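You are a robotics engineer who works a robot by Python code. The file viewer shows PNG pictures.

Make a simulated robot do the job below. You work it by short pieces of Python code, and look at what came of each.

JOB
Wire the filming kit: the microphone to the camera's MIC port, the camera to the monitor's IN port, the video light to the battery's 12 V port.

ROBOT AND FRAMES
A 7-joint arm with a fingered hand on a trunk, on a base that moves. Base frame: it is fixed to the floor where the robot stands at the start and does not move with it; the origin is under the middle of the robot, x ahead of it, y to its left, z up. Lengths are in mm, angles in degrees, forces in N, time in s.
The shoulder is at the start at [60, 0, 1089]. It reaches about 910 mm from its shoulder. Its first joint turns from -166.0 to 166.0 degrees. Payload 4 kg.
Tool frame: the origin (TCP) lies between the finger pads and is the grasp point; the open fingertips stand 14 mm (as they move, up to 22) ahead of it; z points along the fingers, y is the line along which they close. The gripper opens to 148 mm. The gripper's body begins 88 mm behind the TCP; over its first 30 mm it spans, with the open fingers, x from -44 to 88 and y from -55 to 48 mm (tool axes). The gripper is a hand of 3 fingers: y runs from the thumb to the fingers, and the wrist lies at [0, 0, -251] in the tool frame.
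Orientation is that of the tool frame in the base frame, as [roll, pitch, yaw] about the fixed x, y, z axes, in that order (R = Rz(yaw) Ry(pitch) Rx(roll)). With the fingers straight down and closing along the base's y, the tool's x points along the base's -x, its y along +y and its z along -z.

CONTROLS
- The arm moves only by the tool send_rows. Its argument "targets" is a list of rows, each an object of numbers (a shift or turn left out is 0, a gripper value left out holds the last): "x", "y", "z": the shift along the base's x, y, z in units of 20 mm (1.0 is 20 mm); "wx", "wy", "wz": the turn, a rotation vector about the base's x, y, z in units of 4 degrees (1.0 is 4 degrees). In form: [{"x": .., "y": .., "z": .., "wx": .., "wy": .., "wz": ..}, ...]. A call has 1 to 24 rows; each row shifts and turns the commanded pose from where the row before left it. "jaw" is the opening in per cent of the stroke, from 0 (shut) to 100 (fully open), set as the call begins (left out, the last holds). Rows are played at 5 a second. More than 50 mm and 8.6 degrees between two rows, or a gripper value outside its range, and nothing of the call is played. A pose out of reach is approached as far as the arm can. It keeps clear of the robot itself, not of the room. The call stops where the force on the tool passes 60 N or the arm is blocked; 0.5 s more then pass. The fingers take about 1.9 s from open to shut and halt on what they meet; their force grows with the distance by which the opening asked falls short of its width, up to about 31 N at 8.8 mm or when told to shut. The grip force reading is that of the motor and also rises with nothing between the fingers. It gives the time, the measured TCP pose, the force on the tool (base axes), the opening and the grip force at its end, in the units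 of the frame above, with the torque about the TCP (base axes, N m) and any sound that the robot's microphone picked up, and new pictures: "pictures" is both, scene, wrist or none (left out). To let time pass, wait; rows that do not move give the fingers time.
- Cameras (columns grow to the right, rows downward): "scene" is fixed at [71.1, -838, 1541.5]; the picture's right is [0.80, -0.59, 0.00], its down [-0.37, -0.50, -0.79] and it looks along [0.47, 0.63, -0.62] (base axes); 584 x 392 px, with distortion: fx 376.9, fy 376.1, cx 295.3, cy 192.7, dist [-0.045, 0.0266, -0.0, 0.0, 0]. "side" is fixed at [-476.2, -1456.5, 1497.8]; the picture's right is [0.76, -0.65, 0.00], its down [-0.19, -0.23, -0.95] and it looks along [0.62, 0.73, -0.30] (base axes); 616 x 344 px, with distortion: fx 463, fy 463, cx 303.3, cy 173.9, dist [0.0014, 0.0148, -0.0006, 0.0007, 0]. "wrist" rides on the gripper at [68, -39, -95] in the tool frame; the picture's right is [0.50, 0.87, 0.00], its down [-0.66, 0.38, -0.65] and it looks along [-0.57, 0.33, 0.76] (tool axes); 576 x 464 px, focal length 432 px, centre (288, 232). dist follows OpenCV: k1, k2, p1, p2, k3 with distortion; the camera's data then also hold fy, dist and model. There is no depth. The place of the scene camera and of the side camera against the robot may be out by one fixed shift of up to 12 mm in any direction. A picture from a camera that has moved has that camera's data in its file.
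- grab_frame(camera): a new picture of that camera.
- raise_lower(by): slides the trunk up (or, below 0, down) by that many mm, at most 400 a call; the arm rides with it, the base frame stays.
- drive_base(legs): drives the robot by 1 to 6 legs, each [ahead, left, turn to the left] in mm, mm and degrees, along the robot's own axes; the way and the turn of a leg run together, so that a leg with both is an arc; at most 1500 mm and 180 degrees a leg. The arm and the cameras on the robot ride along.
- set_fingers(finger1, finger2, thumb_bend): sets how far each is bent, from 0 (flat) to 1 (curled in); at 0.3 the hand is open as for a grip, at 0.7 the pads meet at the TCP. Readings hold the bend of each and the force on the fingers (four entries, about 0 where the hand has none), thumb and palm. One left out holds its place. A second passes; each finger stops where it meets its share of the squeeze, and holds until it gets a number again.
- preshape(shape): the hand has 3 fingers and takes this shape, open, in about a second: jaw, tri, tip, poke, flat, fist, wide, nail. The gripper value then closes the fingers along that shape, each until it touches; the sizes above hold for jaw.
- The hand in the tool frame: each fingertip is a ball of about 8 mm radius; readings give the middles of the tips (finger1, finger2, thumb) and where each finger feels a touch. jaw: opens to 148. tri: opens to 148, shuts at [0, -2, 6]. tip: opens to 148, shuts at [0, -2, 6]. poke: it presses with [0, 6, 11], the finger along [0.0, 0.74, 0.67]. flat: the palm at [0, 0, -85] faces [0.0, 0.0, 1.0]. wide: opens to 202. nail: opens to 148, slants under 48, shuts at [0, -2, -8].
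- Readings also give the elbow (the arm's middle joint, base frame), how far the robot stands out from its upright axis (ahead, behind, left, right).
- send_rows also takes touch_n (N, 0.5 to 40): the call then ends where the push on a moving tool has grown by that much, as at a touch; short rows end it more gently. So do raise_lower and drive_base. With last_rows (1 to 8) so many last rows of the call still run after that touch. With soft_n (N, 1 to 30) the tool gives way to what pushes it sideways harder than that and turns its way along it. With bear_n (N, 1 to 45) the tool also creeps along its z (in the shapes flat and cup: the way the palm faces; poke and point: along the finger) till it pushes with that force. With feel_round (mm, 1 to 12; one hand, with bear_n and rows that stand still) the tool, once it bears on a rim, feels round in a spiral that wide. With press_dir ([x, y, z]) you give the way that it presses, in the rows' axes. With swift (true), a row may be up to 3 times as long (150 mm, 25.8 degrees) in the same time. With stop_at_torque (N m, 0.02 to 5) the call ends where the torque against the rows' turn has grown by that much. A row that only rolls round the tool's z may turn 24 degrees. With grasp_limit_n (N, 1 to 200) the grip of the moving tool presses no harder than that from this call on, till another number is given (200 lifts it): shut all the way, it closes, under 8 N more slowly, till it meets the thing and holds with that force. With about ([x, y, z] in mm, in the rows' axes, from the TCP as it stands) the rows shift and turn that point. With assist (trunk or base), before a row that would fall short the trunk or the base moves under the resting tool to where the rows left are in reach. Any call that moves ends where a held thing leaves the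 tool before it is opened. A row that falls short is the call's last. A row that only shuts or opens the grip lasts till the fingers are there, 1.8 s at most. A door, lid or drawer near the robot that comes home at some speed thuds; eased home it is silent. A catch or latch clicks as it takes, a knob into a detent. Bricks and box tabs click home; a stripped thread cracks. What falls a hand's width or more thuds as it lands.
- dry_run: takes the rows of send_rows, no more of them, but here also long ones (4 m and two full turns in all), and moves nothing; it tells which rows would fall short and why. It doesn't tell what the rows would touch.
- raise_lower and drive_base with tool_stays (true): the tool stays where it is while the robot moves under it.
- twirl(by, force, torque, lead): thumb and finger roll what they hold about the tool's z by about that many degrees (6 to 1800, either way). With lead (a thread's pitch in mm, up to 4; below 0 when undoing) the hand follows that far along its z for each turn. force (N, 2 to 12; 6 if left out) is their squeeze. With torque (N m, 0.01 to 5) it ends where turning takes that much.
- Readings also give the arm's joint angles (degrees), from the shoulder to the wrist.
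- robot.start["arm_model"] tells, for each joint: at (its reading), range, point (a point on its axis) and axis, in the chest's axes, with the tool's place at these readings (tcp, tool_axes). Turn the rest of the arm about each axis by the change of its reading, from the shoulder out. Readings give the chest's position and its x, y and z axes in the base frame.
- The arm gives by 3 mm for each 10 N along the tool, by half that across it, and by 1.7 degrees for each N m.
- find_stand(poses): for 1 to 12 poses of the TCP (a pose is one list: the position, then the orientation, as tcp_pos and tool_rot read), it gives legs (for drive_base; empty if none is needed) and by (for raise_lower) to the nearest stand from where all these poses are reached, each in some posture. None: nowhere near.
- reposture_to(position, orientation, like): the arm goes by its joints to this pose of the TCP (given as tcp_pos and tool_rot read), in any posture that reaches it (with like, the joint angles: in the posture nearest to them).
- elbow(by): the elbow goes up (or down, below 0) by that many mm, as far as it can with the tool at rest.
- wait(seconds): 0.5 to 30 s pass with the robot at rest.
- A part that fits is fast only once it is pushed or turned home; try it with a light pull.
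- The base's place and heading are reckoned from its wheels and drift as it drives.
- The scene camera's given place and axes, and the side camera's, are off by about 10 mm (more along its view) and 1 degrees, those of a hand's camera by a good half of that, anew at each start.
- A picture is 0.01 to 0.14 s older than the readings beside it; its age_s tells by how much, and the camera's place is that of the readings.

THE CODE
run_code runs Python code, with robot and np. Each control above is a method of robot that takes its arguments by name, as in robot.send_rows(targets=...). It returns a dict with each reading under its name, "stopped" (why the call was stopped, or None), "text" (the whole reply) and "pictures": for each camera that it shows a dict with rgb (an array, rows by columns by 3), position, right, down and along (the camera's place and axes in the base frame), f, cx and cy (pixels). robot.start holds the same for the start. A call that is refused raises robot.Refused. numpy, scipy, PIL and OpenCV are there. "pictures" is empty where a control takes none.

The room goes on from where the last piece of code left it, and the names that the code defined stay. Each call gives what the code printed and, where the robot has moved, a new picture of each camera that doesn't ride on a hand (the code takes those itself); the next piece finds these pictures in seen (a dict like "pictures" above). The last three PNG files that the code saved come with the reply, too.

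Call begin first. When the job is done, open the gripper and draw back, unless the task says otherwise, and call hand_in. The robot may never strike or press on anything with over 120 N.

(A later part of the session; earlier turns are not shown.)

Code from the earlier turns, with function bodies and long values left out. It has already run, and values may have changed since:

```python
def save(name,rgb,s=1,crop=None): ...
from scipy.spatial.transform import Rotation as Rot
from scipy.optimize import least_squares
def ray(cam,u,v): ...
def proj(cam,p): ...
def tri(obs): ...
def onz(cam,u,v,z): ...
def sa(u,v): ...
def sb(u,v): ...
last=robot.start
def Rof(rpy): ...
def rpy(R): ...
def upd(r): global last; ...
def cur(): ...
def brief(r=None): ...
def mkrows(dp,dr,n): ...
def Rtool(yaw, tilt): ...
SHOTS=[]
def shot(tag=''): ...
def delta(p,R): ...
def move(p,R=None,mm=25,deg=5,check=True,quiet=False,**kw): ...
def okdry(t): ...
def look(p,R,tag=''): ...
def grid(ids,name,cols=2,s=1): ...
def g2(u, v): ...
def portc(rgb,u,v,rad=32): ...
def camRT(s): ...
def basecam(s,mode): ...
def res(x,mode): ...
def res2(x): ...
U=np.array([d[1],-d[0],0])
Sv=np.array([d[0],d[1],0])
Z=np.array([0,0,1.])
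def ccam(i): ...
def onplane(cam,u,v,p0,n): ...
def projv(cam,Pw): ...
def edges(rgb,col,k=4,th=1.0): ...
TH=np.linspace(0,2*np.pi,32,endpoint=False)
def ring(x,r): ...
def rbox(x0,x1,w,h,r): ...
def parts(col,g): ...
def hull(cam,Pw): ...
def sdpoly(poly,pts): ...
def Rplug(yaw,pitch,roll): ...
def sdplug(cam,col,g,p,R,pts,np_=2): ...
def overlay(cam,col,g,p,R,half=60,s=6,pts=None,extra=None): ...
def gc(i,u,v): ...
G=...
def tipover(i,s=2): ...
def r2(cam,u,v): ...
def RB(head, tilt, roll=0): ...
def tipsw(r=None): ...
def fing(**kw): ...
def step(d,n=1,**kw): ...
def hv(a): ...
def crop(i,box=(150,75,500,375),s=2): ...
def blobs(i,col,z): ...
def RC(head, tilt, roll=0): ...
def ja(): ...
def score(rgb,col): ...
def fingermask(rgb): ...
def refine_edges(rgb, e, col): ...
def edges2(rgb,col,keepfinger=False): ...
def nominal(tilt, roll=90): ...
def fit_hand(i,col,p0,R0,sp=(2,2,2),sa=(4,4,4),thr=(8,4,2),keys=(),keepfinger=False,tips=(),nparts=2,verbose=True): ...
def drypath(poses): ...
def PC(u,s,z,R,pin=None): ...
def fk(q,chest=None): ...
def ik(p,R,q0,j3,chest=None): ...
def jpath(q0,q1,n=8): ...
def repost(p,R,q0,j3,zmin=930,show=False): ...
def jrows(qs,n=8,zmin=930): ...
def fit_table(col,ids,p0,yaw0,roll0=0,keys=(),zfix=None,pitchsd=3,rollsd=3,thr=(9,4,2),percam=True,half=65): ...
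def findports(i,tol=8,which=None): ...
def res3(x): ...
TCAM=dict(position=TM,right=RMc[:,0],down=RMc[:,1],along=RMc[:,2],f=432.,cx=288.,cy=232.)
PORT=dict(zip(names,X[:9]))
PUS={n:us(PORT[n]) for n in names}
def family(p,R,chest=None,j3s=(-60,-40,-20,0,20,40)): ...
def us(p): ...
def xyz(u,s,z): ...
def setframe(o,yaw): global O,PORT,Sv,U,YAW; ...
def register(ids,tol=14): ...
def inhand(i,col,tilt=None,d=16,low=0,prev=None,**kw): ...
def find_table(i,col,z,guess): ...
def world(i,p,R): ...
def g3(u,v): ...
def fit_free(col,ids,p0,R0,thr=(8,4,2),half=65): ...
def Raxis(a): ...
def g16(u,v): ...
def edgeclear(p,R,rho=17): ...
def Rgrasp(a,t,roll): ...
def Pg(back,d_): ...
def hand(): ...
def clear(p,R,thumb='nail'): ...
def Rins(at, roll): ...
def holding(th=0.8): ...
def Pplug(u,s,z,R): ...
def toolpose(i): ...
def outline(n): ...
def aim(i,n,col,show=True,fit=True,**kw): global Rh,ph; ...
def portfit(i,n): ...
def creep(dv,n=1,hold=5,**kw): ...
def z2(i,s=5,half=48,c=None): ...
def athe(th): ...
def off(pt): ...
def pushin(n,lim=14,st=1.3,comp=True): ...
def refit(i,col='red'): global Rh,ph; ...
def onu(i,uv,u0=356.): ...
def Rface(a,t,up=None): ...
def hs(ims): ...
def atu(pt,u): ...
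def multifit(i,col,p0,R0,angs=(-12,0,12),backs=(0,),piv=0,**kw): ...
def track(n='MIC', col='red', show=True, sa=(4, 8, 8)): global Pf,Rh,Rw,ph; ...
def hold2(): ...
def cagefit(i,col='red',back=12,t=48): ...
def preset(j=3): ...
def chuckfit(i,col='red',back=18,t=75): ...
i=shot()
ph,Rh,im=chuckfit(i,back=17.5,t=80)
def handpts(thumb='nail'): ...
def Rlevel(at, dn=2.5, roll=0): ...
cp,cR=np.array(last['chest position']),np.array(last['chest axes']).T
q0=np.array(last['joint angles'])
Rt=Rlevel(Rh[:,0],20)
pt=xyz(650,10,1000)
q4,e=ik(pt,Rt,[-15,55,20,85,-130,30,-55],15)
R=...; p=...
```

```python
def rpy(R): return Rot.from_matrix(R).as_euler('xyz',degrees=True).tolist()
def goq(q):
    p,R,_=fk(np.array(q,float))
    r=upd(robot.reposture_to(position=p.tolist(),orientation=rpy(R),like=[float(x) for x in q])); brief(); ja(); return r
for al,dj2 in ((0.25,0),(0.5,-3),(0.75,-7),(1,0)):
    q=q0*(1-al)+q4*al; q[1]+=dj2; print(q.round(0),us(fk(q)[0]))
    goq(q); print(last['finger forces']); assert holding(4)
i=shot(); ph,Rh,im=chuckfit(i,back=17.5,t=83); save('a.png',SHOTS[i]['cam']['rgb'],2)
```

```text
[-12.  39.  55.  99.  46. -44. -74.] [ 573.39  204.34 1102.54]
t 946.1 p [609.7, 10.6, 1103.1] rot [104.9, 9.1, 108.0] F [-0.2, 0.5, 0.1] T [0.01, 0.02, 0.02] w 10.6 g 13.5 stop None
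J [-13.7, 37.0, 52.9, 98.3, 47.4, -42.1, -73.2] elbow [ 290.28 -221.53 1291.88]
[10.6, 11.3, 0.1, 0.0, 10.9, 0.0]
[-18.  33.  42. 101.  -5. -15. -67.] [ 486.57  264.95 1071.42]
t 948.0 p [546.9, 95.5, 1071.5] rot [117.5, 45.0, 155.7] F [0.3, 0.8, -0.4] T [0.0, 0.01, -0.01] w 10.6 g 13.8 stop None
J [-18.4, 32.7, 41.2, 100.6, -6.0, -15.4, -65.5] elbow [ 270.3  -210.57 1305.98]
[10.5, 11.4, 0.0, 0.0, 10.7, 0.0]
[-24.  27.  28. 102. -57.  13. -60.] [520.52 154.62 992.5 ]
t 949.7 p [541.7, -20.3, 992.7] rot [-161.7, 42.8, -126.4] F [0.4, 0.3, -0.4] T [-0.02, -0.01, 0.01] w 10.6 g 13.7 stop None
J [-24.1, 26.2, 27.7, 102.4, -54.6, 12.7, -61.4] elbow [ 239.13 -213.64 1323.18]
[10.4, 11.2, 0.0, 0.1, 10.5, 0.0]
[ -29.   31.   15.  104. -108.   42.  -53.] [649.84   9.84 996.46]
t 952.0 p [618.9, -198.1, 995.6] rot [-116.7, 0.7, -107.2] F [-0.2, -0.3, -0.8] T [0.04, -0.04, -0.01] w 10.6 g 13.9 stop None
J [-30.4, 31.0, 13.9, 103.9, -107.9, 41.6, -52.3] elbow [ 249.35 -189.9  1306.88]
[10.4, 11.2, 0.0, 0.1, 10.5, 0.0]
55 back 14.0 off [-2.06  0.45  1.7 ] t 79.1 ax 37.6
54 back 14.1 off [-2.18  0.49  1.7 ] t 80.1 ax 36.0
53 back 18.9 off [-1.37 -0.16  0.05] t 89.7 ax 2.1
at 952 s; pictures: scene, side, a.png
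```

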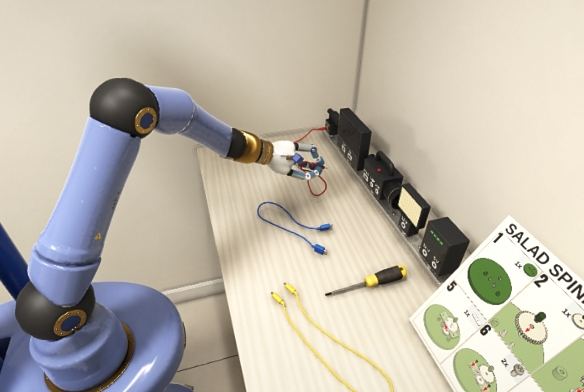

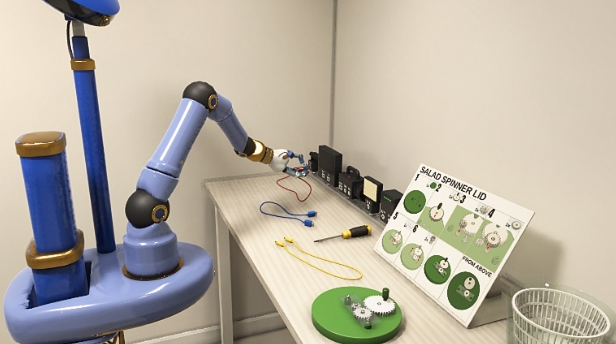

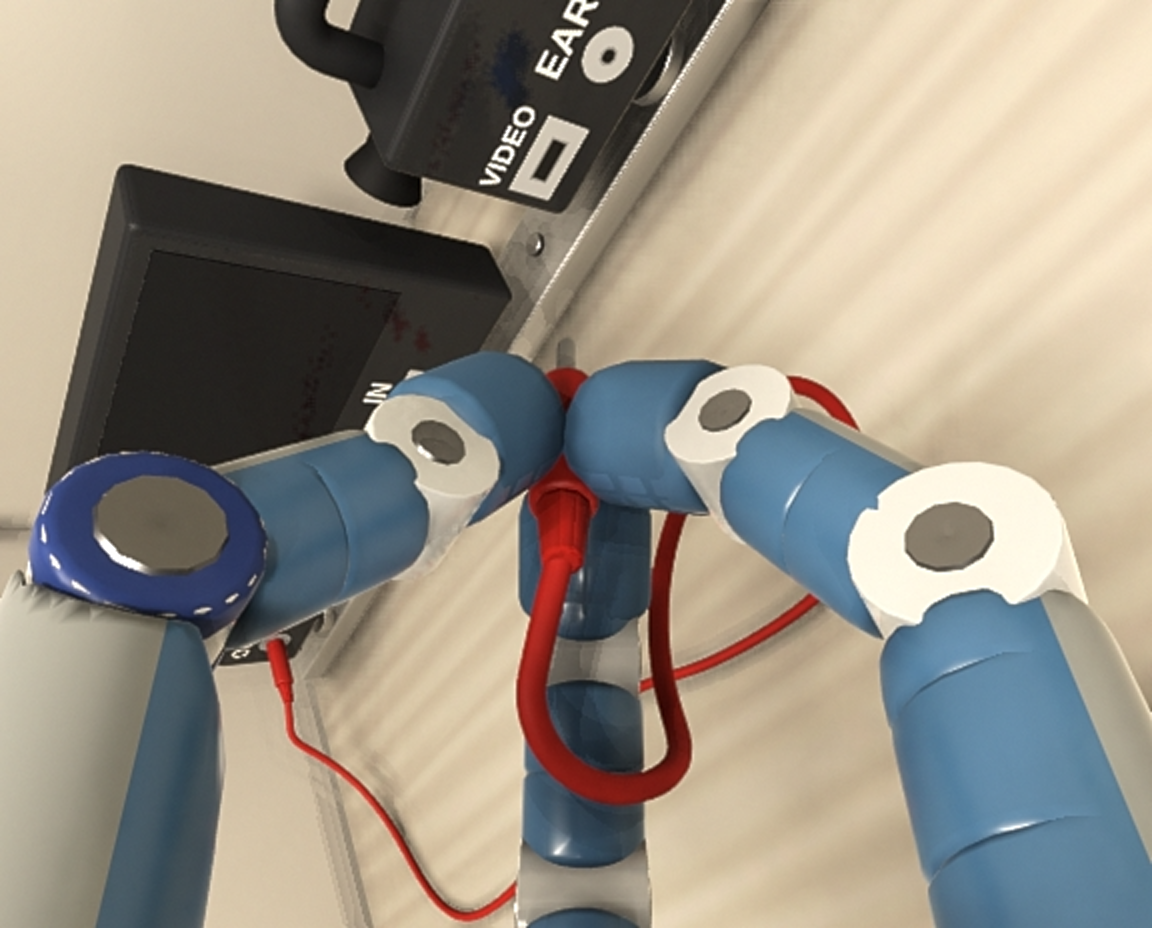

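```python
def fit_chuck(i,col,p0,R0,tippx=None,endpx=None,thr=(8,4,2),c0=None):
    cam=dict(TCAM,rgb=SHOTS[i]['cam']['rgb']); E=edges2(cam['rgb'],col); g=G[col]; x=np.zeros(5)
    m=SHOTS[i]['tips'].mean(0) if c0 is None else c0
    mk=lambda x:(p0+R0@x[:3],R0@Rot.from_rotvec([0,*x[3:5]],degrees=True).as_matrix())
    for th in thr:
        p,R=mk(x); sel=E[np.abs(sdplug(cam,col,g,p,R,E))<th]
        end=projv(cam,p+R@[-g['L']-g['bl'],0,0])[0]; sel=sel[np.linalg.norm(sel-end,axis=1)>14]
        def f(x):
            p,R=mk(x); r=sdplug(cam,col,g,p,R,sel); r=np.sign(r)*np.sqrt(2*(np.sqrt(1+(r/.4)**2)-1))*.4
            d=m-p; ex=[(d-R[:,0]*(d@R[:,0]))/.4]
            if tippx is not None: ex.append((projv(cam,p+R[:,0]*(g['pl']-(1 if col=='red' else 0)))[0]-tippx)/.4)
            if endpx is not None: ex.append((projv(cam,p-R[:,0]*(g['L']+g['bl']))[0]-endpx)/.6)
            return np.concatenate([r/1.2,x[:3]/4,x[3:]/8]+ex)
        x=least_squares(f,x).x
    p,R=mk(x); a=R[:,0]; print('back %.1f t %.1f ax %.1f'%((p-m)@a,np.degrees(np.arctan2(a[2],-a[1])),np.degrees(np.arcsin(a[0]))),'tip',p+a*g['pl'],'n',len(sel))
    return p,R,overlay(cam,col,g,p,R,half=85,s=5,pts=sel)
ph=SHOTS[i]['tips'].mean(0)+[0,0,17.5]; Rh=Raxis(athe(1))
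R=Rlevel(Rh[:,0],12)
move(Pplug(730,-10,930,R),R,mm=10,deg=3); ja(); upd(robot.wait(seconds=.5)); ids=[shot()]
ids.append(look(Pplug(745,-70,925,R),R)); ids.append(look(Pplug(770,-30,915,R),R)); hand()
for j in ids: print([(n,d.round(1),round(a_,2)) for n,c,a_,d in findports(j,26)])
ph,Rh,im=fit_chuck(ids[0],'red',ph,Rh)
grid(ids,'a.png',3,1.1); save('b.png',im)
```

```text
t 954.2 p [667.0, -235.9, 935.1] rot [-103.3, 0.1, -108.3] F [0.0, 0.2, -0.6] T [0.04, 0.0, 0.01] w 10.6 g 14.1 stop None
J [-29.9, 47.0, 9.4, 99.8, -133.7, 55.3, -29.5] elbow [ 313.88 -158.5  1241.18]
t 955.7 p [664.4, -297.1, 930.7] rot [-102.9, 0.0, -108.7] F [0.9, 0.9, -0.5] T [0.01, 0.01, -0.04] w 10.6 g 13.9 stop None
248 [-24.4, 45.9, 7.3, 104.1, -142.1, 54.5, -23.0] [-75.7, -290.4, 1037.4]
t 957.1 p [698.6, -267.4, 917.9] rot [-102.9, 0.0, -108.8] F [-0.5, 0.1, 0.1] T [0.03, 0.02, 0.02] w 10.6 g 13.9 stop None
249 [-27.3, 51.8, 7.3, 93.6, -137.3, 52.3, -28.2] [-75.7, -290.4, 1037.4]
tips [[6.4, 2.9, 3.4], [-8.3, 6.5, 3.9], [0.1, -10.6, 5.0]] ff [10.2, 11.5, 0.0, 0.0, 10.7, 0.0] touch [[2.0, 0.3, 4.2], [-5.7, 2.9, 4.6], [-0.8, -6.9, 4.8]]
[('MIC', array([-2.5,  5. ]), 0.94), ('EAR', array([-2.2,  4.3]), 0.94), ('OUT', array([-0.6,  2. ]), 0.96)]
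[('IN', array([-0.3,  1. ]), 0.97)]
[('MIC', array([-2.6,  5.3]), 0.95), ('IN', array([-0.9,  2.9]), 0.96), ('OUT', array([-1.7,  1.2]), 1.06)]
back 17.6 t 90.8 ax 1.7 tip [-0.01 -0.66 35.73] n 52
at 958 s; pictures: scene, side, a.png, b.png
```

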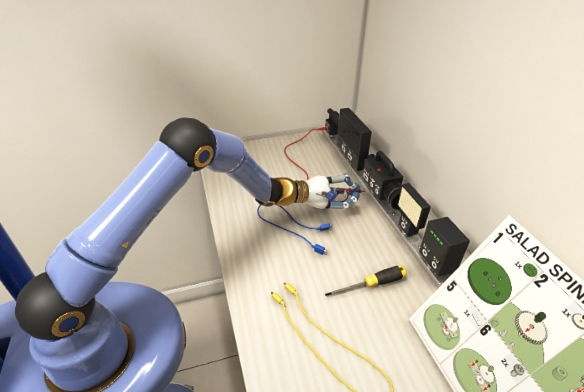

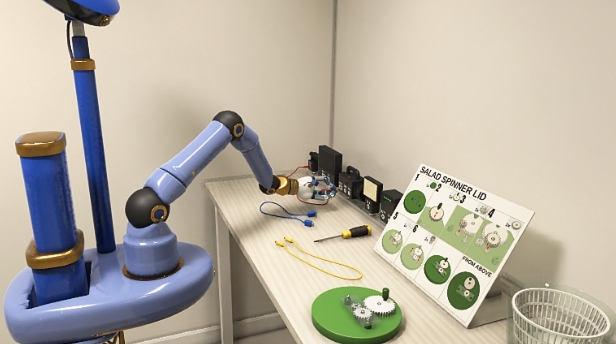

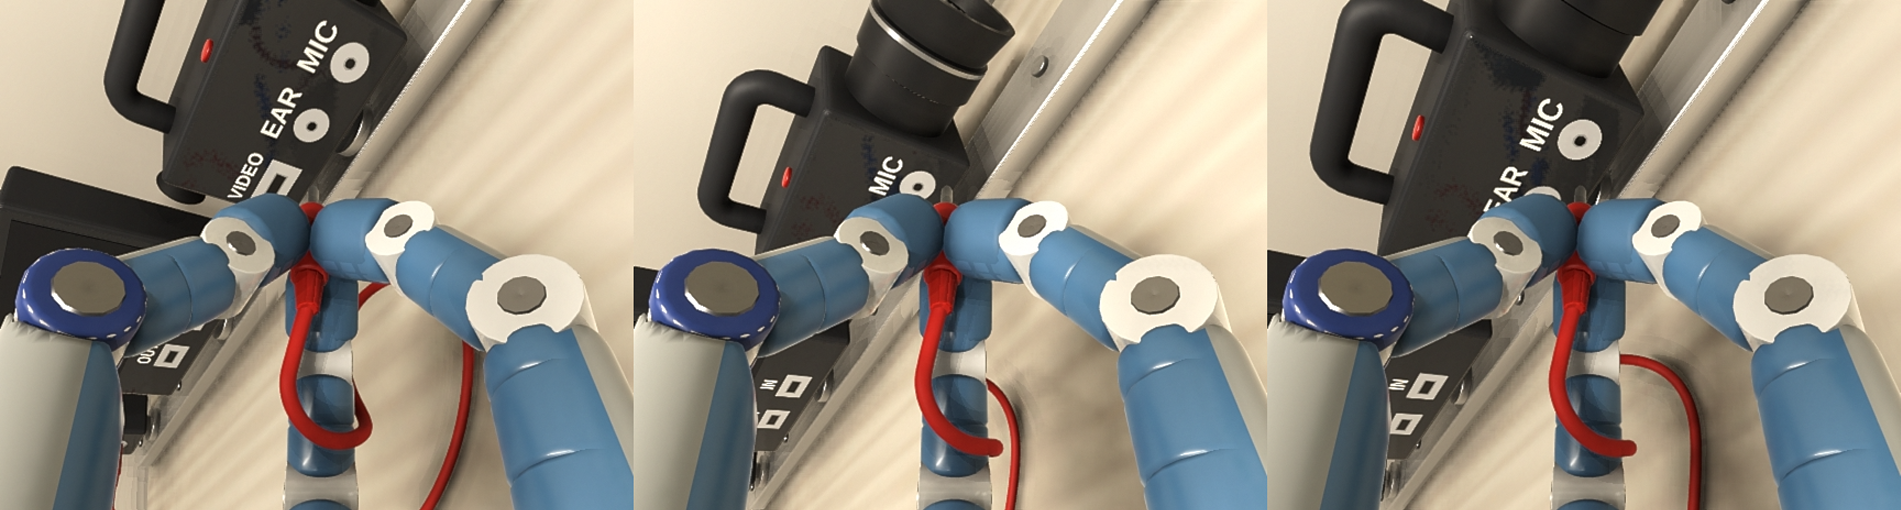

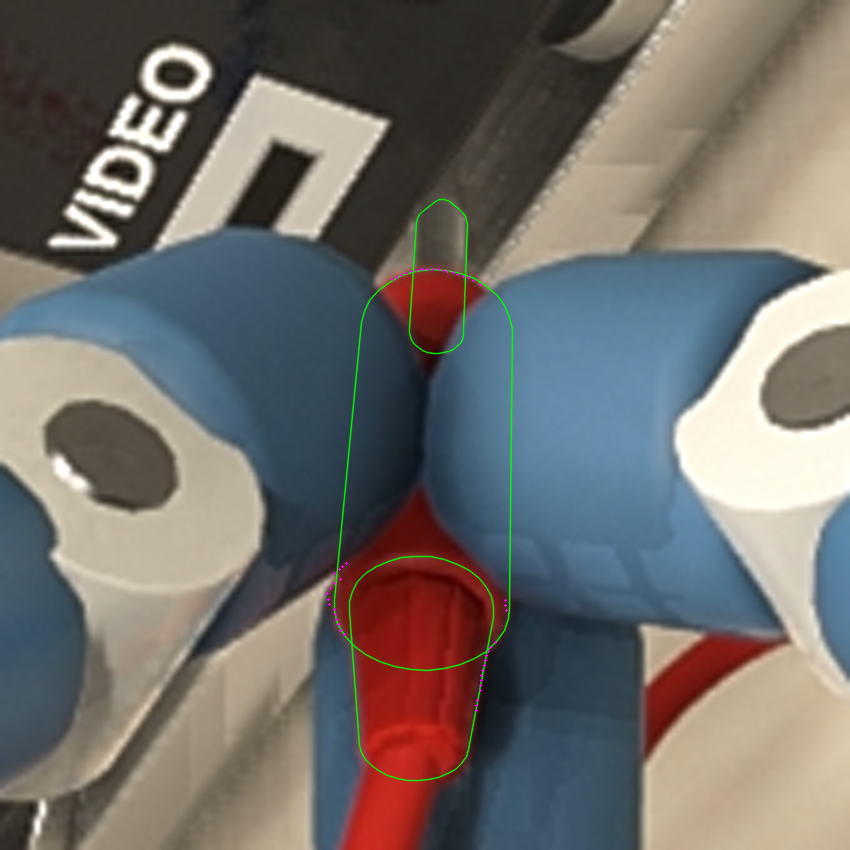

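```python
register(ids,10)
R=Rlevel(Rh[:,0],4.5); p=Pplug(800,*PUS['MIC'][1:],R); print(clear(p,R,'jaw'),us(p-251*R[:,2]))
move(Pplug(785,PUS['MIC'][1],908,R),R,mm=5,deg=2,touch_n=3); ja()
move(Pplug(804,*PUS['MIC'][1:],R),R,mm=3,touch_n=3); upd(robot.wait(seconds=.7)); print(last['mean force']); i=shot()
ph,Rh,_=fit_chuck(i,'red',ph,Rh); d,im=aim(i,'MIC','red',fit=False); save('a.png',im)
```

```text
7 obs; O [0.99 4.95 0.06] yaw -18.82 VID moved [ 0.49  2.31 -0.06] rms 1.56
7 obs; O [0.99 4.86 0.03] yaw -18.82 VID moved [ 0.03  0.   -0.03] rms 1.55
face 32 th tip, table 8 palm, wall 443 f1 kn [527.93 -36.06 917.11]
t 959.1 p [716.0, -269.0, 909.1] rot [-93.8, 0.1, -107.3] F [-0.1, 0.7, 0.6] T [-0.02, -0.03, 0.03] w 10.6 g 14.0 stop None
J [-27.9, 58.9, 5.4, 89.5, -145.8, 61.2, -21.2] elbow [ 351.59 -158.44 1181.17]
t 961.0 p [732.8, -274.9, 900.9] rot [-94.0, 0.0, -107.3] F [-0.1, 0.5, -0.9] T [-0.04, 0.04, -0.01] w 10.6 g 13.6 stop None
[-0.05, -0.14, 0.31]
back 17.8 t 91.4 ax 2.0 tip [ 0.1  -0.26 35.91] n 52
ring scale 0.975 port-tip (u,s,z) [ 7.14 -0.2   1.37] | axis left -0.5 up -5.3 | los [ 0.81  0.49 -0.32] | port corr [ 0.64 -0.85  0.23] 60 | if touching: port-tip [ 0.   -4.54  4.24]
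at 962 s; pictures: scene, side, a.png
```

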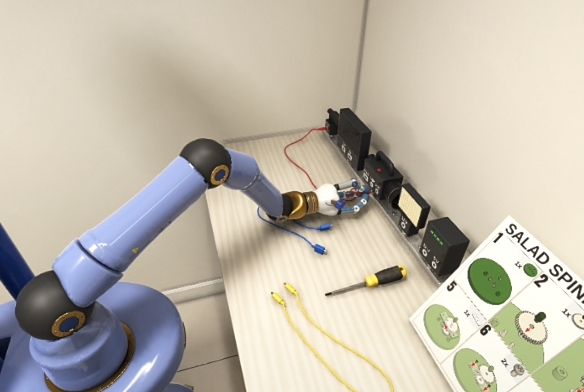

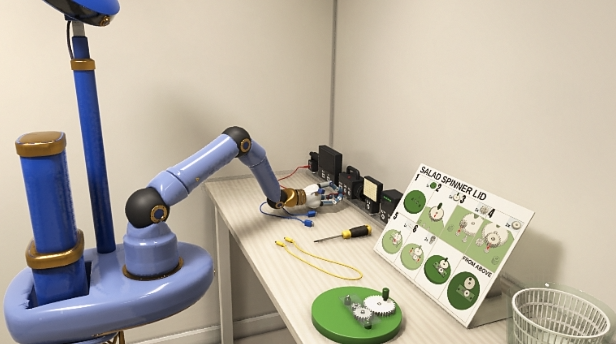

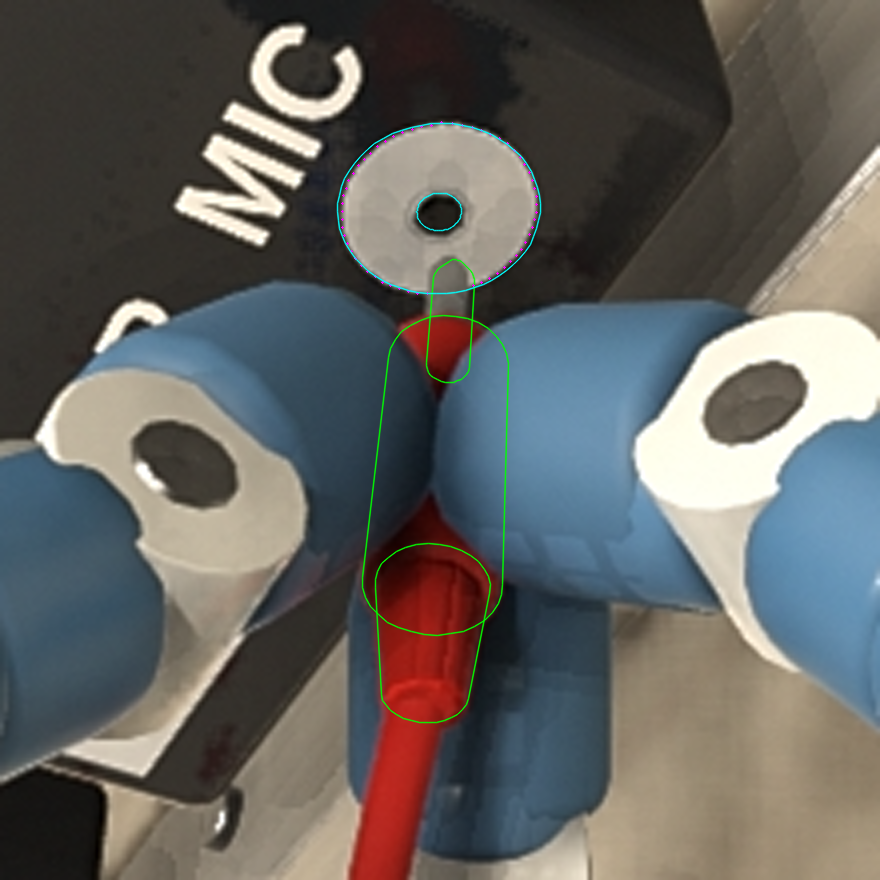

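```python
p,R=cur(); tipw=p+R@(ph+14*Rh[:,0]); R2=Rot.from_rotvec(-Sv*1.2,degrees=True).as_matrix()@R
move(tipw+3.5*U+d[1]*Sv+d[2]*Z-R2@(ph+14*Rh[:,0]),R2,mm=1.5,deg=0.4,touch_n=2.5); upd(robot.wait(seconds=.7)); print(last['mean force'],clear(*cur(),'jaw')); i=shot()
d,im=aim(i,'MIC','red',fit=False); ims=[im]
creep(1.5*U+.8*d[1]*Sv+.8*d[2]*Z,1,4)
for k in range(5):
    r=creep(1.1*U,1,4)
    if np.array(r['mean force'])@U<-1.0: break
i=shot(); d,im=aim(i,'MIC','red',fit=False); ims.append(im); save('a.png',hs(ims))
```

```text
t 962.7 p [732.3, -276.3, 899.0] rot [-92.7, 0.0, -106.9] F [0.4, -0.4, 0.3] T [0.0, -0.03, 0.0] w 10.6 g 14.1 stop None
[0.05, 0.0, -0.25] face 28 th tip, table 4 palm, wall 444 f1 kn
ring scale 0.979 port-tip (u,s,z) [5.29 0.46 0.4 ] | axis left -0.1 up -4.0 | los [ 0.81  0.5  -0.31] | port corr [ 0.   -0.33 -0.65] 58 | if touching: port-tip [-0.   -2.77  2.4 ]
F(u,s,z) [-0.19 -0.09  0.01] ff [10.3, 11.5, 0.1, 0.1, 10.8, 0.1]  
F(u,s,z) [ 0.19  0.11 -0.03] ff [10.3, 11.7, 0.0, 0.1, 10.7, 0.0]  
F(u,s,z) [-0.03  0.19 -0.11] ff [10.4, 11.6, 0.0, 0.0, 10.8, 0.0]  
F(u,s,z) [-0.15  0.02  0.05] ff [10.3, 11.5, 0.1, 0.0, 10.8, 0.0]  
F(u,s,z) [-0.52 -0.04 -0.27] ff [7.7, 8.2, 0.0, 0.0, 7.3, 0.0]  
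F(u,s,z) [-0.76 -0.12 -0.57] ff [7.7, 8.7, 0.1, 0.1, 7.6, 0.0]  
ring scale 0.949 port-tip (u,s,z) [-0.93  0.09 -0.85] | axis left -0.2 up -4.0 | los [ 0.81  0.5  -0.31] | port corr [ 0.83 -0.62  0.49] 43 | if touching: port-tip [-0.    0.66 -1.2 ]
at 970 s; pictures: scene, side, a.png
```

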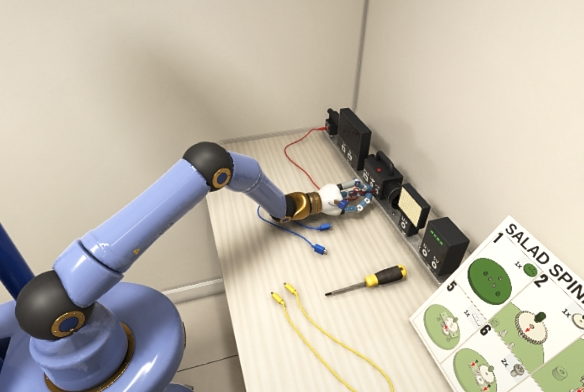

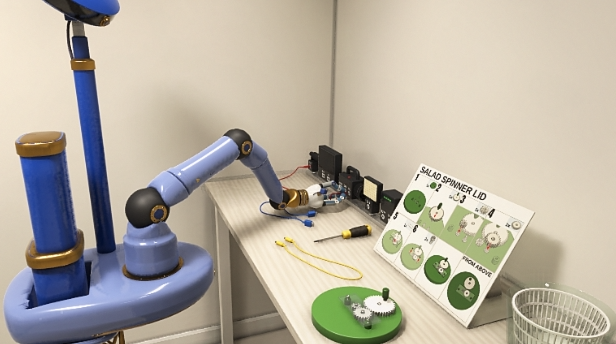

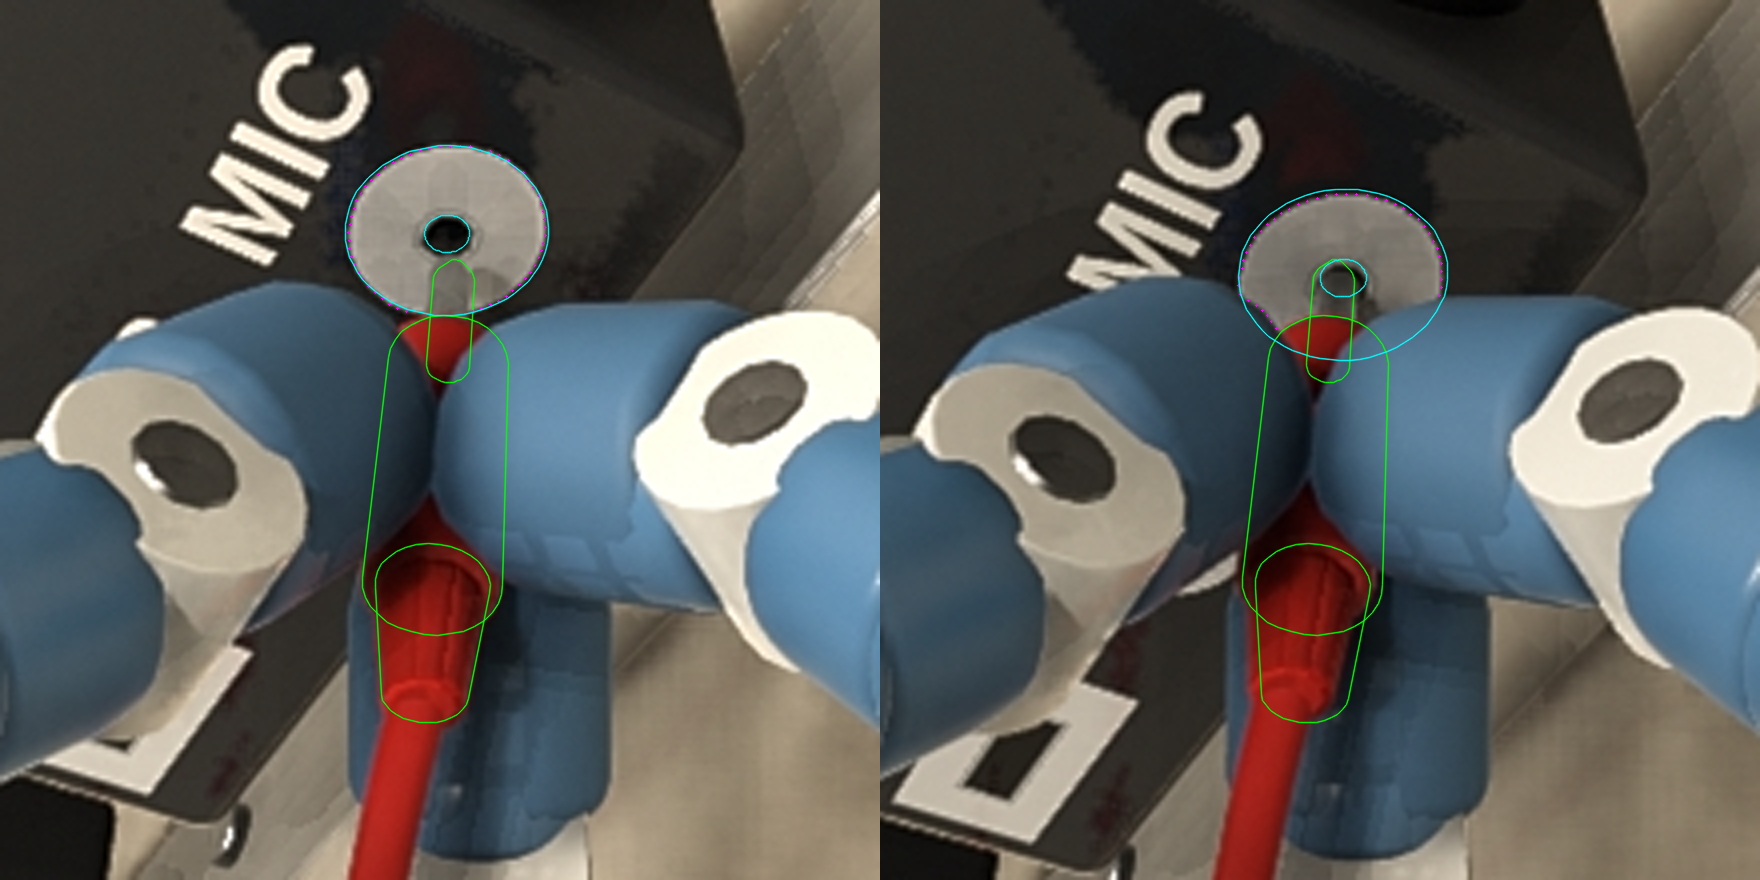

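```python
creep(1.0*U-0.5*Z+0.2*Sv,1,4)
r=pushin(7,lim=8); hand()
i=shot(); ph,Rh,_=fit_chuck(i,'red',ph,Rh); d,im=aim(i,'MIC','red',fit=False); save('a.png',im)
```

```text
F(u,s,z) [-2.13 -0.32 -0.17] ff [11.1, 11.7, 0.0, 0.0, 11.1, 0.0]  
F(u,s,z) [-3.91 -0.76  0.25] ff [12.0, 12.2, 0.1, 0.0, 11.9, 0.0]  
F(u,s,z) [-5.14 -0.45 -0.02] ff [12.3, 12.4, 0.0, 0.0, 11.8, 0.1]  
F(u,s,z) [-7.52 -0.91 -0.23] ff [12.9, 12.6, 0.1, 0.0, 11.9, 0.0]  
F(u,s,z) [-8.01 -0.91 -0.89] ff [12.9, 12.7, 0.0, 0.1, 11.4, 0.0]  
tips [[5.4, 2.4, 5.3], [-8.0, 6.6, 4.8], [0.6, -11.1, 5.8]] ff [12.9, 12.7, 0.0, 0.1, 11.4, 0.0] touch [[1.6, 1.0, 5.0], [-5.2, 2.5, 4.3], [-1.9, -5.5, 5.5]]
back 16.1 t 93.8 ax 2.9 tip [ 0.61  1.11 35.3 ] n 63
ring scale 0.958 port-tip (u,s,z) [-5.28 -0.41  0.69] | axis left -1.0 up -6.4 | los [ 0.81  0.49 -0.31] | port corr [ 1.03 -0.92  0.62] 32 | if touching: port-tip [ 0.    2.8  -1.35]
at 976 s; pictures: scene, side, a.png
```

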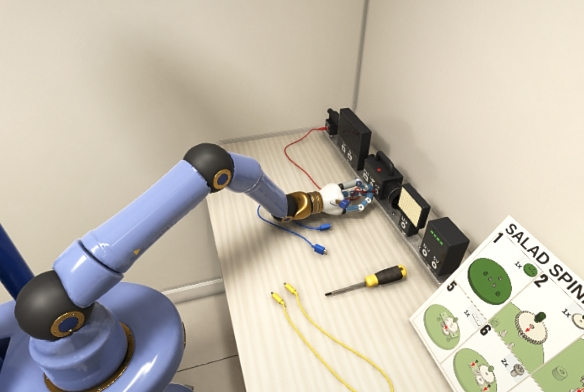

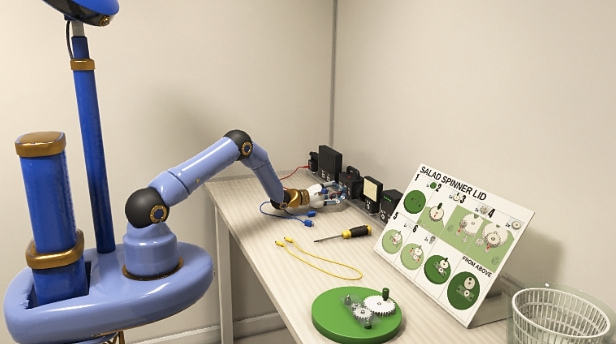

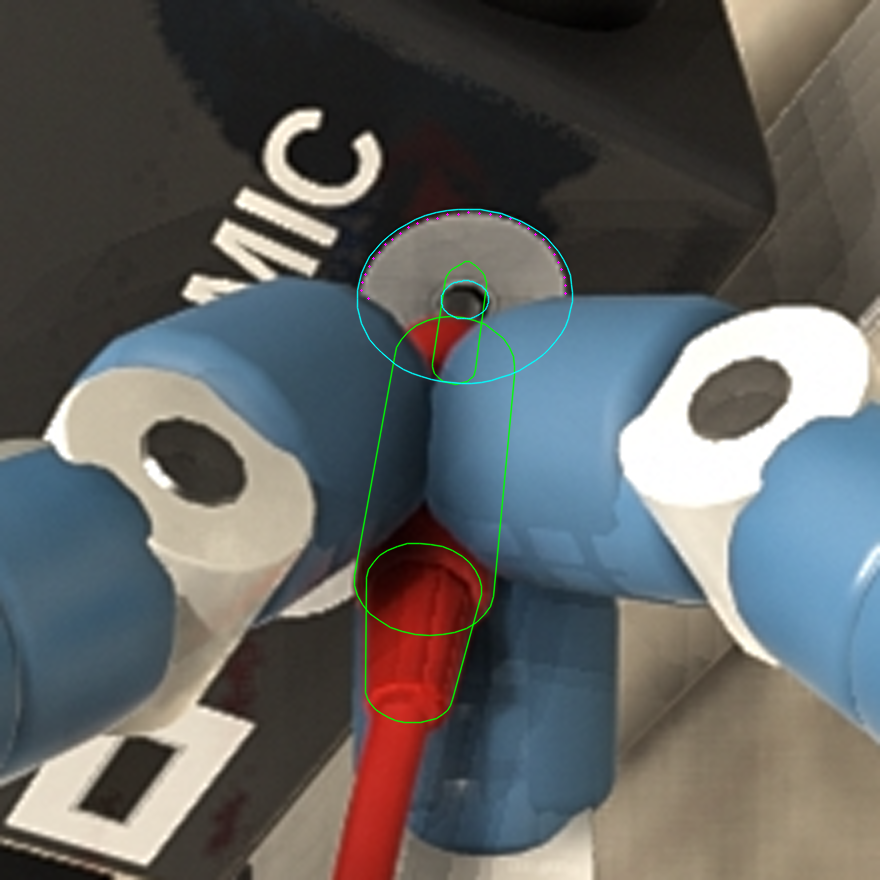

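```python
def rot_about_tool(pt,rv,dv=np.zeros(3),n=1,hold=4):
    p,R=cur(); ab=(R@np.array(pt,float)).tolist()
    rows=mkrows(np.array(dv,float),np.array(rv,float),n)+[{}]*hold
    r=upd(robot.send_rows(targets=rows,about=ab)); mf=r.get('mean force',r['ft_force'])
    print('F(u,s,z)',np.array([U,Sv,Z])@np.array(mf),'ff',r['finger forces'],r['stopped'] or ''); return r
creep(-1.2*U-0.6*Sv,1,3)
for k in range(2):
    rot_about_tool([0,0,5],Sv*0.7,-1.2*Z)
i=shot(); ph,Rh,_=fit_chuck(i,'red',ph,Rh); d,im=aim(i,'MIC','red',fit=False); save('a.png',im); print(clear(*cur(),'jaw'))
```

```text
F(u,s,z) [-5.8  -0.27 -0.7 ] ff [12.6, 12.5, 0.0, 0.0, 11.1, 0.0]  
F(u,s,z) [-2.3   0.08  0.89] ff [11.3, 11.8, 0.0, 0.1, 11.9, 0.0] 
F(u,s,z) [-2.68 -0.24  1.62] ff [11.2, 11.7, 0.1, 0.0, 12.4, 0.0] 
back 16.4 t 88.7 ax 1.3 tip [-0.33 -1.85 35.68] n 47
ring scale 0.959 port-tip (u,s,z) [-5.01  0.38  0.4 ] | axis left 0.6 up -2.8 | los [ 0.81  0.5  -0.32] | port corr [ 0.3  -0.34 -0.3 ] 31 | if touching: port-tip [ 0.    3.49 -1.57]
face 16 th tip, table 7 palm, wall 444 f1 kn
at 979 s; pictures: scene, side, a.png
```

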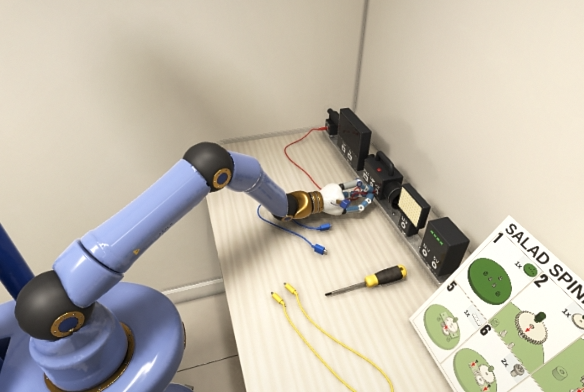

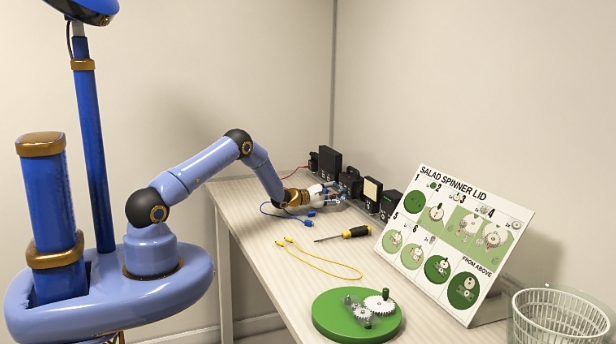

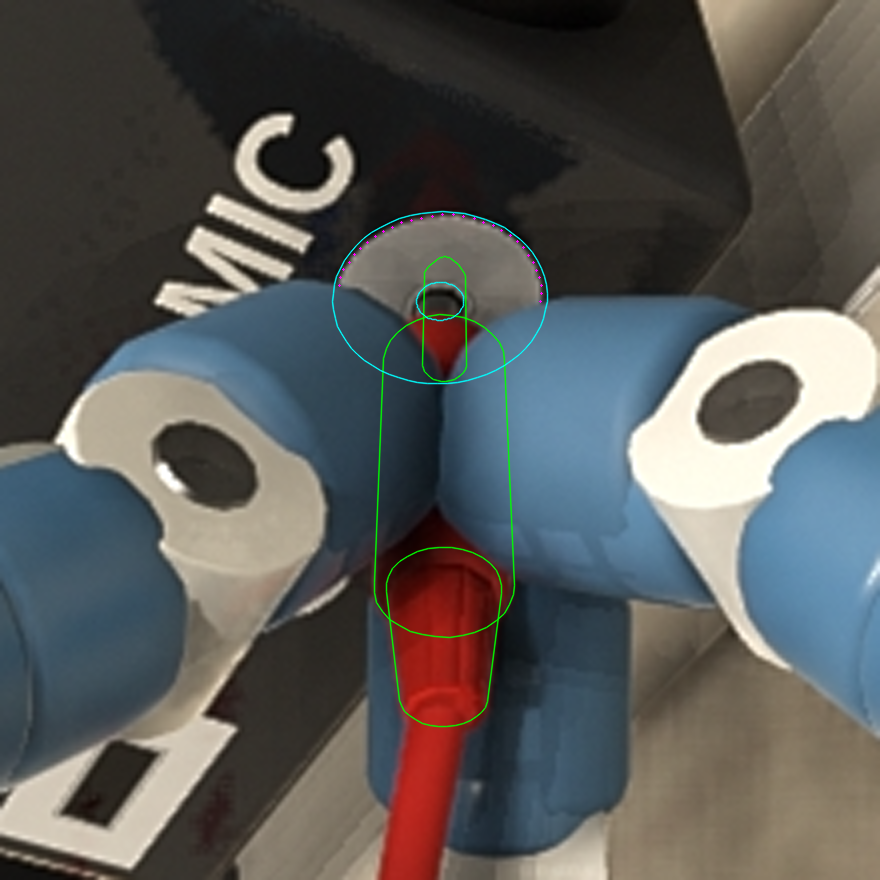

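```python
r=pushin(6,lim=10,comp=False); hand()
i=shot(); ph,Rh,_=fit_chuck(i,'red',ph,Rh); d,im=aim(i,'MIC','red',fit=False); save('a.png',im); print(clear(*cur(),'jaw'))
```

```text
F(u,s,z) [-4.79 -0.49  1.87] ff [11.5, 11.7, 0.1, 0.0, 13.0, 0.1]  
F(u,s,z) [-6.37 -0.75  1.75] ff [11.9, 11.8, 0.0, 0.0, 12.9, 0.0]  
F(u,s,z) [-7.46 -1.17  1.4 ] ff [12.1, 11.8, 0.1, 0.0, 13.2, 0.1]  
F(u,s,z) [-8.92 -0.76  1.24] ff [12.2, 12.1, 0.0, 0.0, 13.1, 0.1]  
F(u,s,z) [-9.17 -0.85  1.94] ff [12.2, 11.9, 0.1, 0.0, 13.6, 0.1]  
F(u,s,z) [-11.81  -2.3    1.43] ff [13.3, 12.1, 0.0, 0.1, 14.1, 0.0]  
tips [[5.4, 2.4, 5.3], [-8.0, 6.6, 4.8], [0.6, -11.1, 5.8]] ff [13.3, 12.1, 0.0, 0.1, 14.1, 0.0] touch [[2.6, 0.9, 4.5], [-5.3, 2.6, 4.4], [-0.7, -6.1, 5.0]]
back 15.9 t 87.3 ax 3.5 tip [ 0.9  -2.34 35.08] n 51
ring scale 0.976 port-tip (u,s,z) [-9.51  0.52  0.39] | axis left -1.6 up -1.3 | los [ 0.81  0.5  -0.31] | port corr [ 0.66 -0.93 -0.07] 24 | if touching: port-tip [-0.    6.35 -3.3 ]
face 10 th tip, table 6 palm, wall 444 f1 kn
at 986 s; pictures: scene, side, a.png
```

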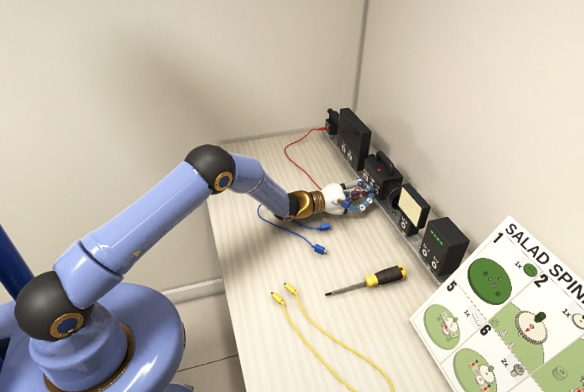

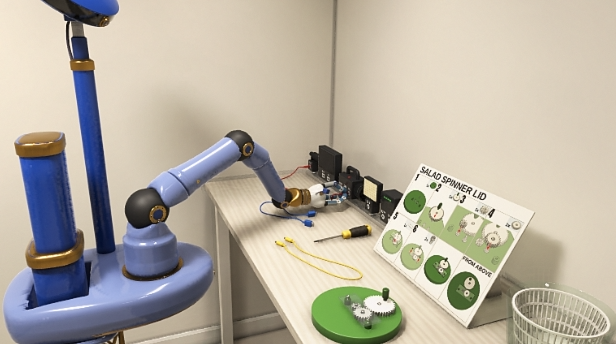

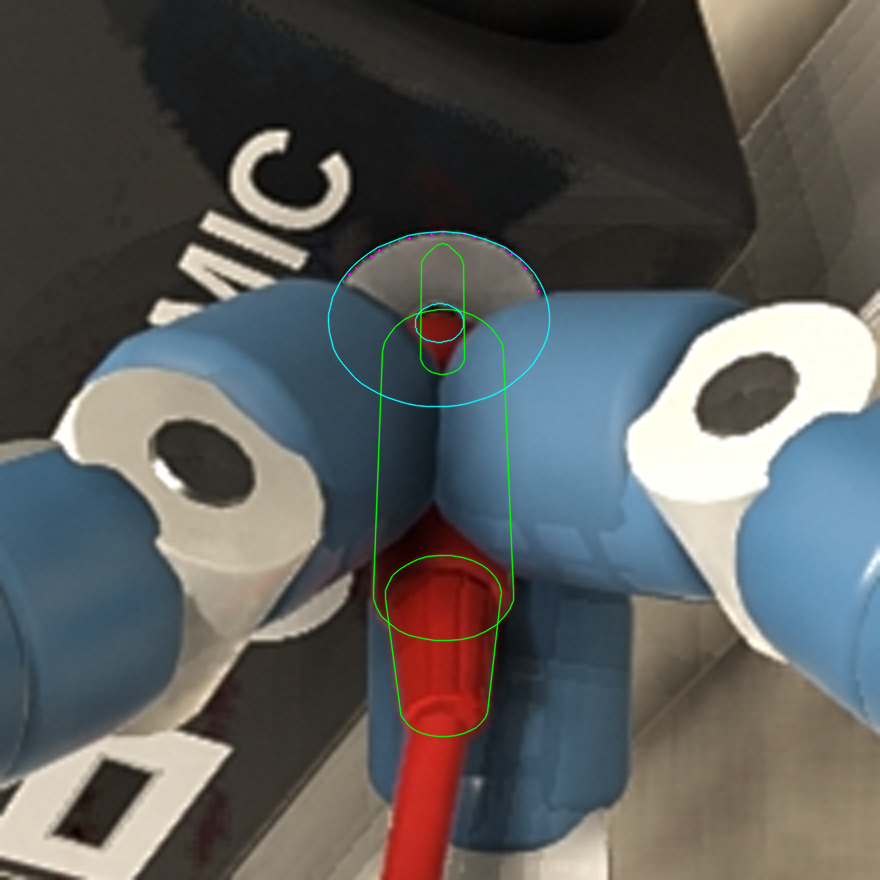

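```python
creep(-0.9*Sv+0.5*Z,1,4)
r=pushin(5,lim=14.5,st=1.0); hand()
i=shot(); ph,Rh,_=fit_chuck(i,'red',ph,Rh); d,im=aim(i,'MIC','red',fit=False); save('a.png',im); print(clear(*cur(),'jaw'))
```

```text
F(u,s,z) [-12.17  -2.21   1.1 ] ff [13.3, 12.3, 0.0, 0.0, 13.9, 0.0]  
F(u,s,z) [-12.39  -1.6    1.03] ff [13.3, 12.5, 0.0, 0.0, 13.7, 0.0]  
F(u,s,z) [-8.1  -0.75  0.19] ff [12.2, 12.5, 0.0, 0.0, 12.8, 0.1]  ['heard: snap']
F(u,s,z) [-9.04 -0.66  0.16] ff [12.5, 12.6, 0.0, 0.0, 12.8, 0.1]  
F(u,s,z) [-11.9   -1.82   0.38] ff [13.2, 12.6, 0.0, 0.0, 13.2, 0.1]  
F(u,s,z) [-11.92  -0.53   0.46] ff [12.8, 12.8, 0.0, 0.1, 12.9, 0.0]  
tips [[5.4, 2.4, 5.3], [-7.4, 7.4, 4.4], [-0.1, -9.6, 5.5]] ff [12.8, 12.8, 0.0, 0.1, 12.9, 0.0] touch [[2.3, 1.0, 4.2], [-5.0, 3.6, 3.9], [-1.4, -5.4, 4.8]]
back 15.9 t 89.1 ax 1.6 tip [-0.36 -1.1  34.92] n 56
ring scale 0.993 port-tip (u,s,z) [-13.24   0.16   1.13] | axis left 0.5 up -3.2 | los [ 0.8   0.5  -0.32] | port corr [ 0.63 -1.24 -0.41] 15 | if touching: port-tip [-0.    8.5  -4.21]
face 7 th tip, table 7 palm, wall 446 f1 kn
at 992 s; pictures: scene, side, a.png
```

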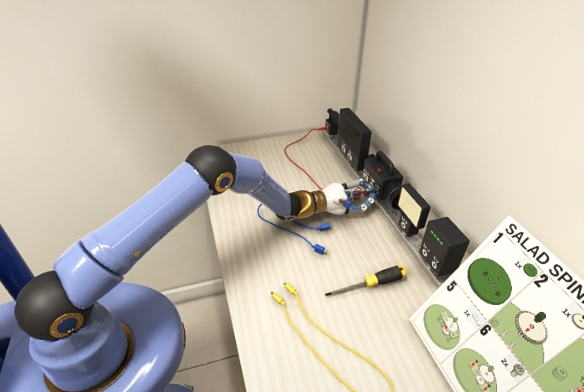

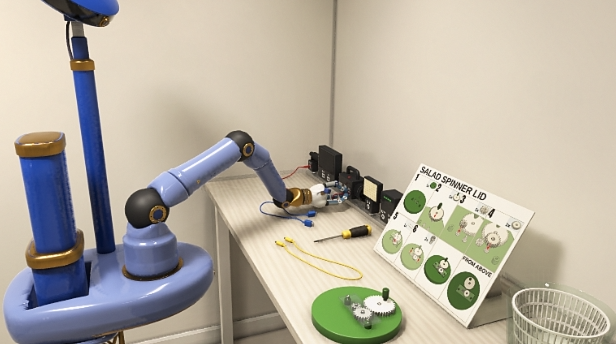

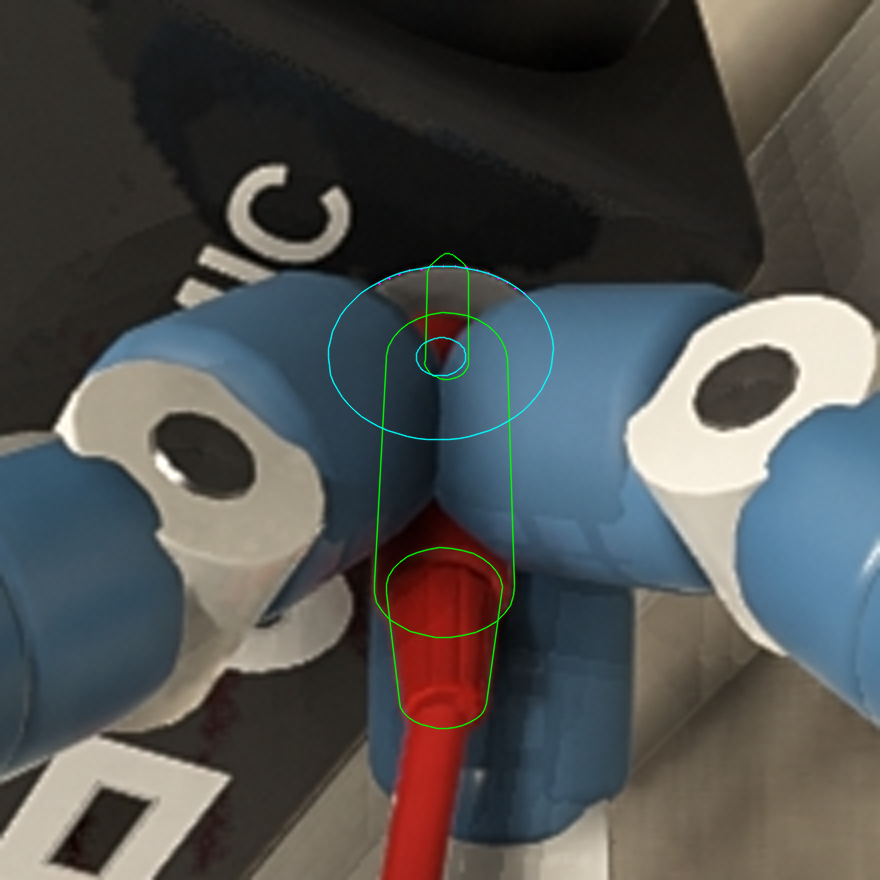

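```python
r=pushin(2,lim=14.5,st=1.0)
for k in range(8):
    r=creep(-1.2*U,1,3)
    if np.array(r['mean force'])@U>1.5: break
creep(0.8*U,1,2)
upd(robot.send_rows(targets=[{}]*5,jaw=22,grasp_limit_n=200)); hand(); upd(robot.wait(seconds=.5)); i=shot()
ph,Rh,_=fit_hand(i,'red',ph,Rh,sp=(3,2,2),sa=(4,5,5),thr=(12,6,3,2)); d,im=aim(i,'MIC','red',fit=False); save('a.png',im)
```

```text
F(u,s,z) [-14.29  -1.83   0.29] ff [13.4, 13.1, 0.0, 0.0, 13.6, 0.1]  
F(u,s,z) [-16.77  -1.77   0.51] ff [14.0, 13.5, 0.0, 0.1, 14.1, 0.1]  
F(u,s,z) [-14.25  -0.86   0.27] ff [13.3, 13.5, 0.1, 0.0, 13.8, 0.1]  
F(u,s,z) [-11.67  -0.55   0.59] ff [12.9, 13.4, 0.1, 0.1, 13.5, 0.0]  
F(u,s,z) [-9.51 -0.23  0.49] ff [12.8, 13.2, 0.1, 0.0, 13.3, 0.0]  
F(u,s,z) [-7.5  -0.47  0.32] ff [12.5, 13.0, 0.0, 0.1, 13.3, 0.0]  
F(u,s,z) [-4.41  0.92  0.17] ff [11.3, 12.5, 0.0, 0.1, 12.3, 0.1]  
F(u,s,z) [-2.69 -0.53  0.5 ] ff [11.3, 12.0, 0.0, 0.0, 12.2, 0.0]  
F(u,s,z) [-1.25  1.49  0.01] ff [8.0, 10.1, 0.1, 0.0, 8.9, 0.1]  
F(u,s,z) [-1.71  2.28 -0.67] ff [10.9, 12.5, 0.1, 0.0, 11.3, 0.1]  
F(u,s,z) [-1.48  1.99 -0.71] ff [11.0, 12.6, 0.0, 0.0, 11.4, 0.0]  
tips [[20.8, 12.1, 5.9], [-21.2, 11.6, 5.7], [-0.4, -25.0, 6.0]] ff [0.1, 0.0, 0.0, 0.0, 0.1, 0.0] touch None
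red d [-1.61 -1.12 -1.08] rot(roll,pitch,yaw) [ 0.29  0.92 -3.21] [] sd [0.39 0.26 0.15 3.41 0.15 0.47] n 180 med 0.13
ring scale 0.970 port-tip (u,s,z) [-11.36   0.41  -0.21] | axis left 3.5 up -2.2 | los [ 0.8   0.52 -0.31] | port corr [ 0.7  -0.54  0.43] 49 | if touching: port-tip [-0.    7.78 -4.69]
at 1005 s; pictures: scene, side, a.png
```

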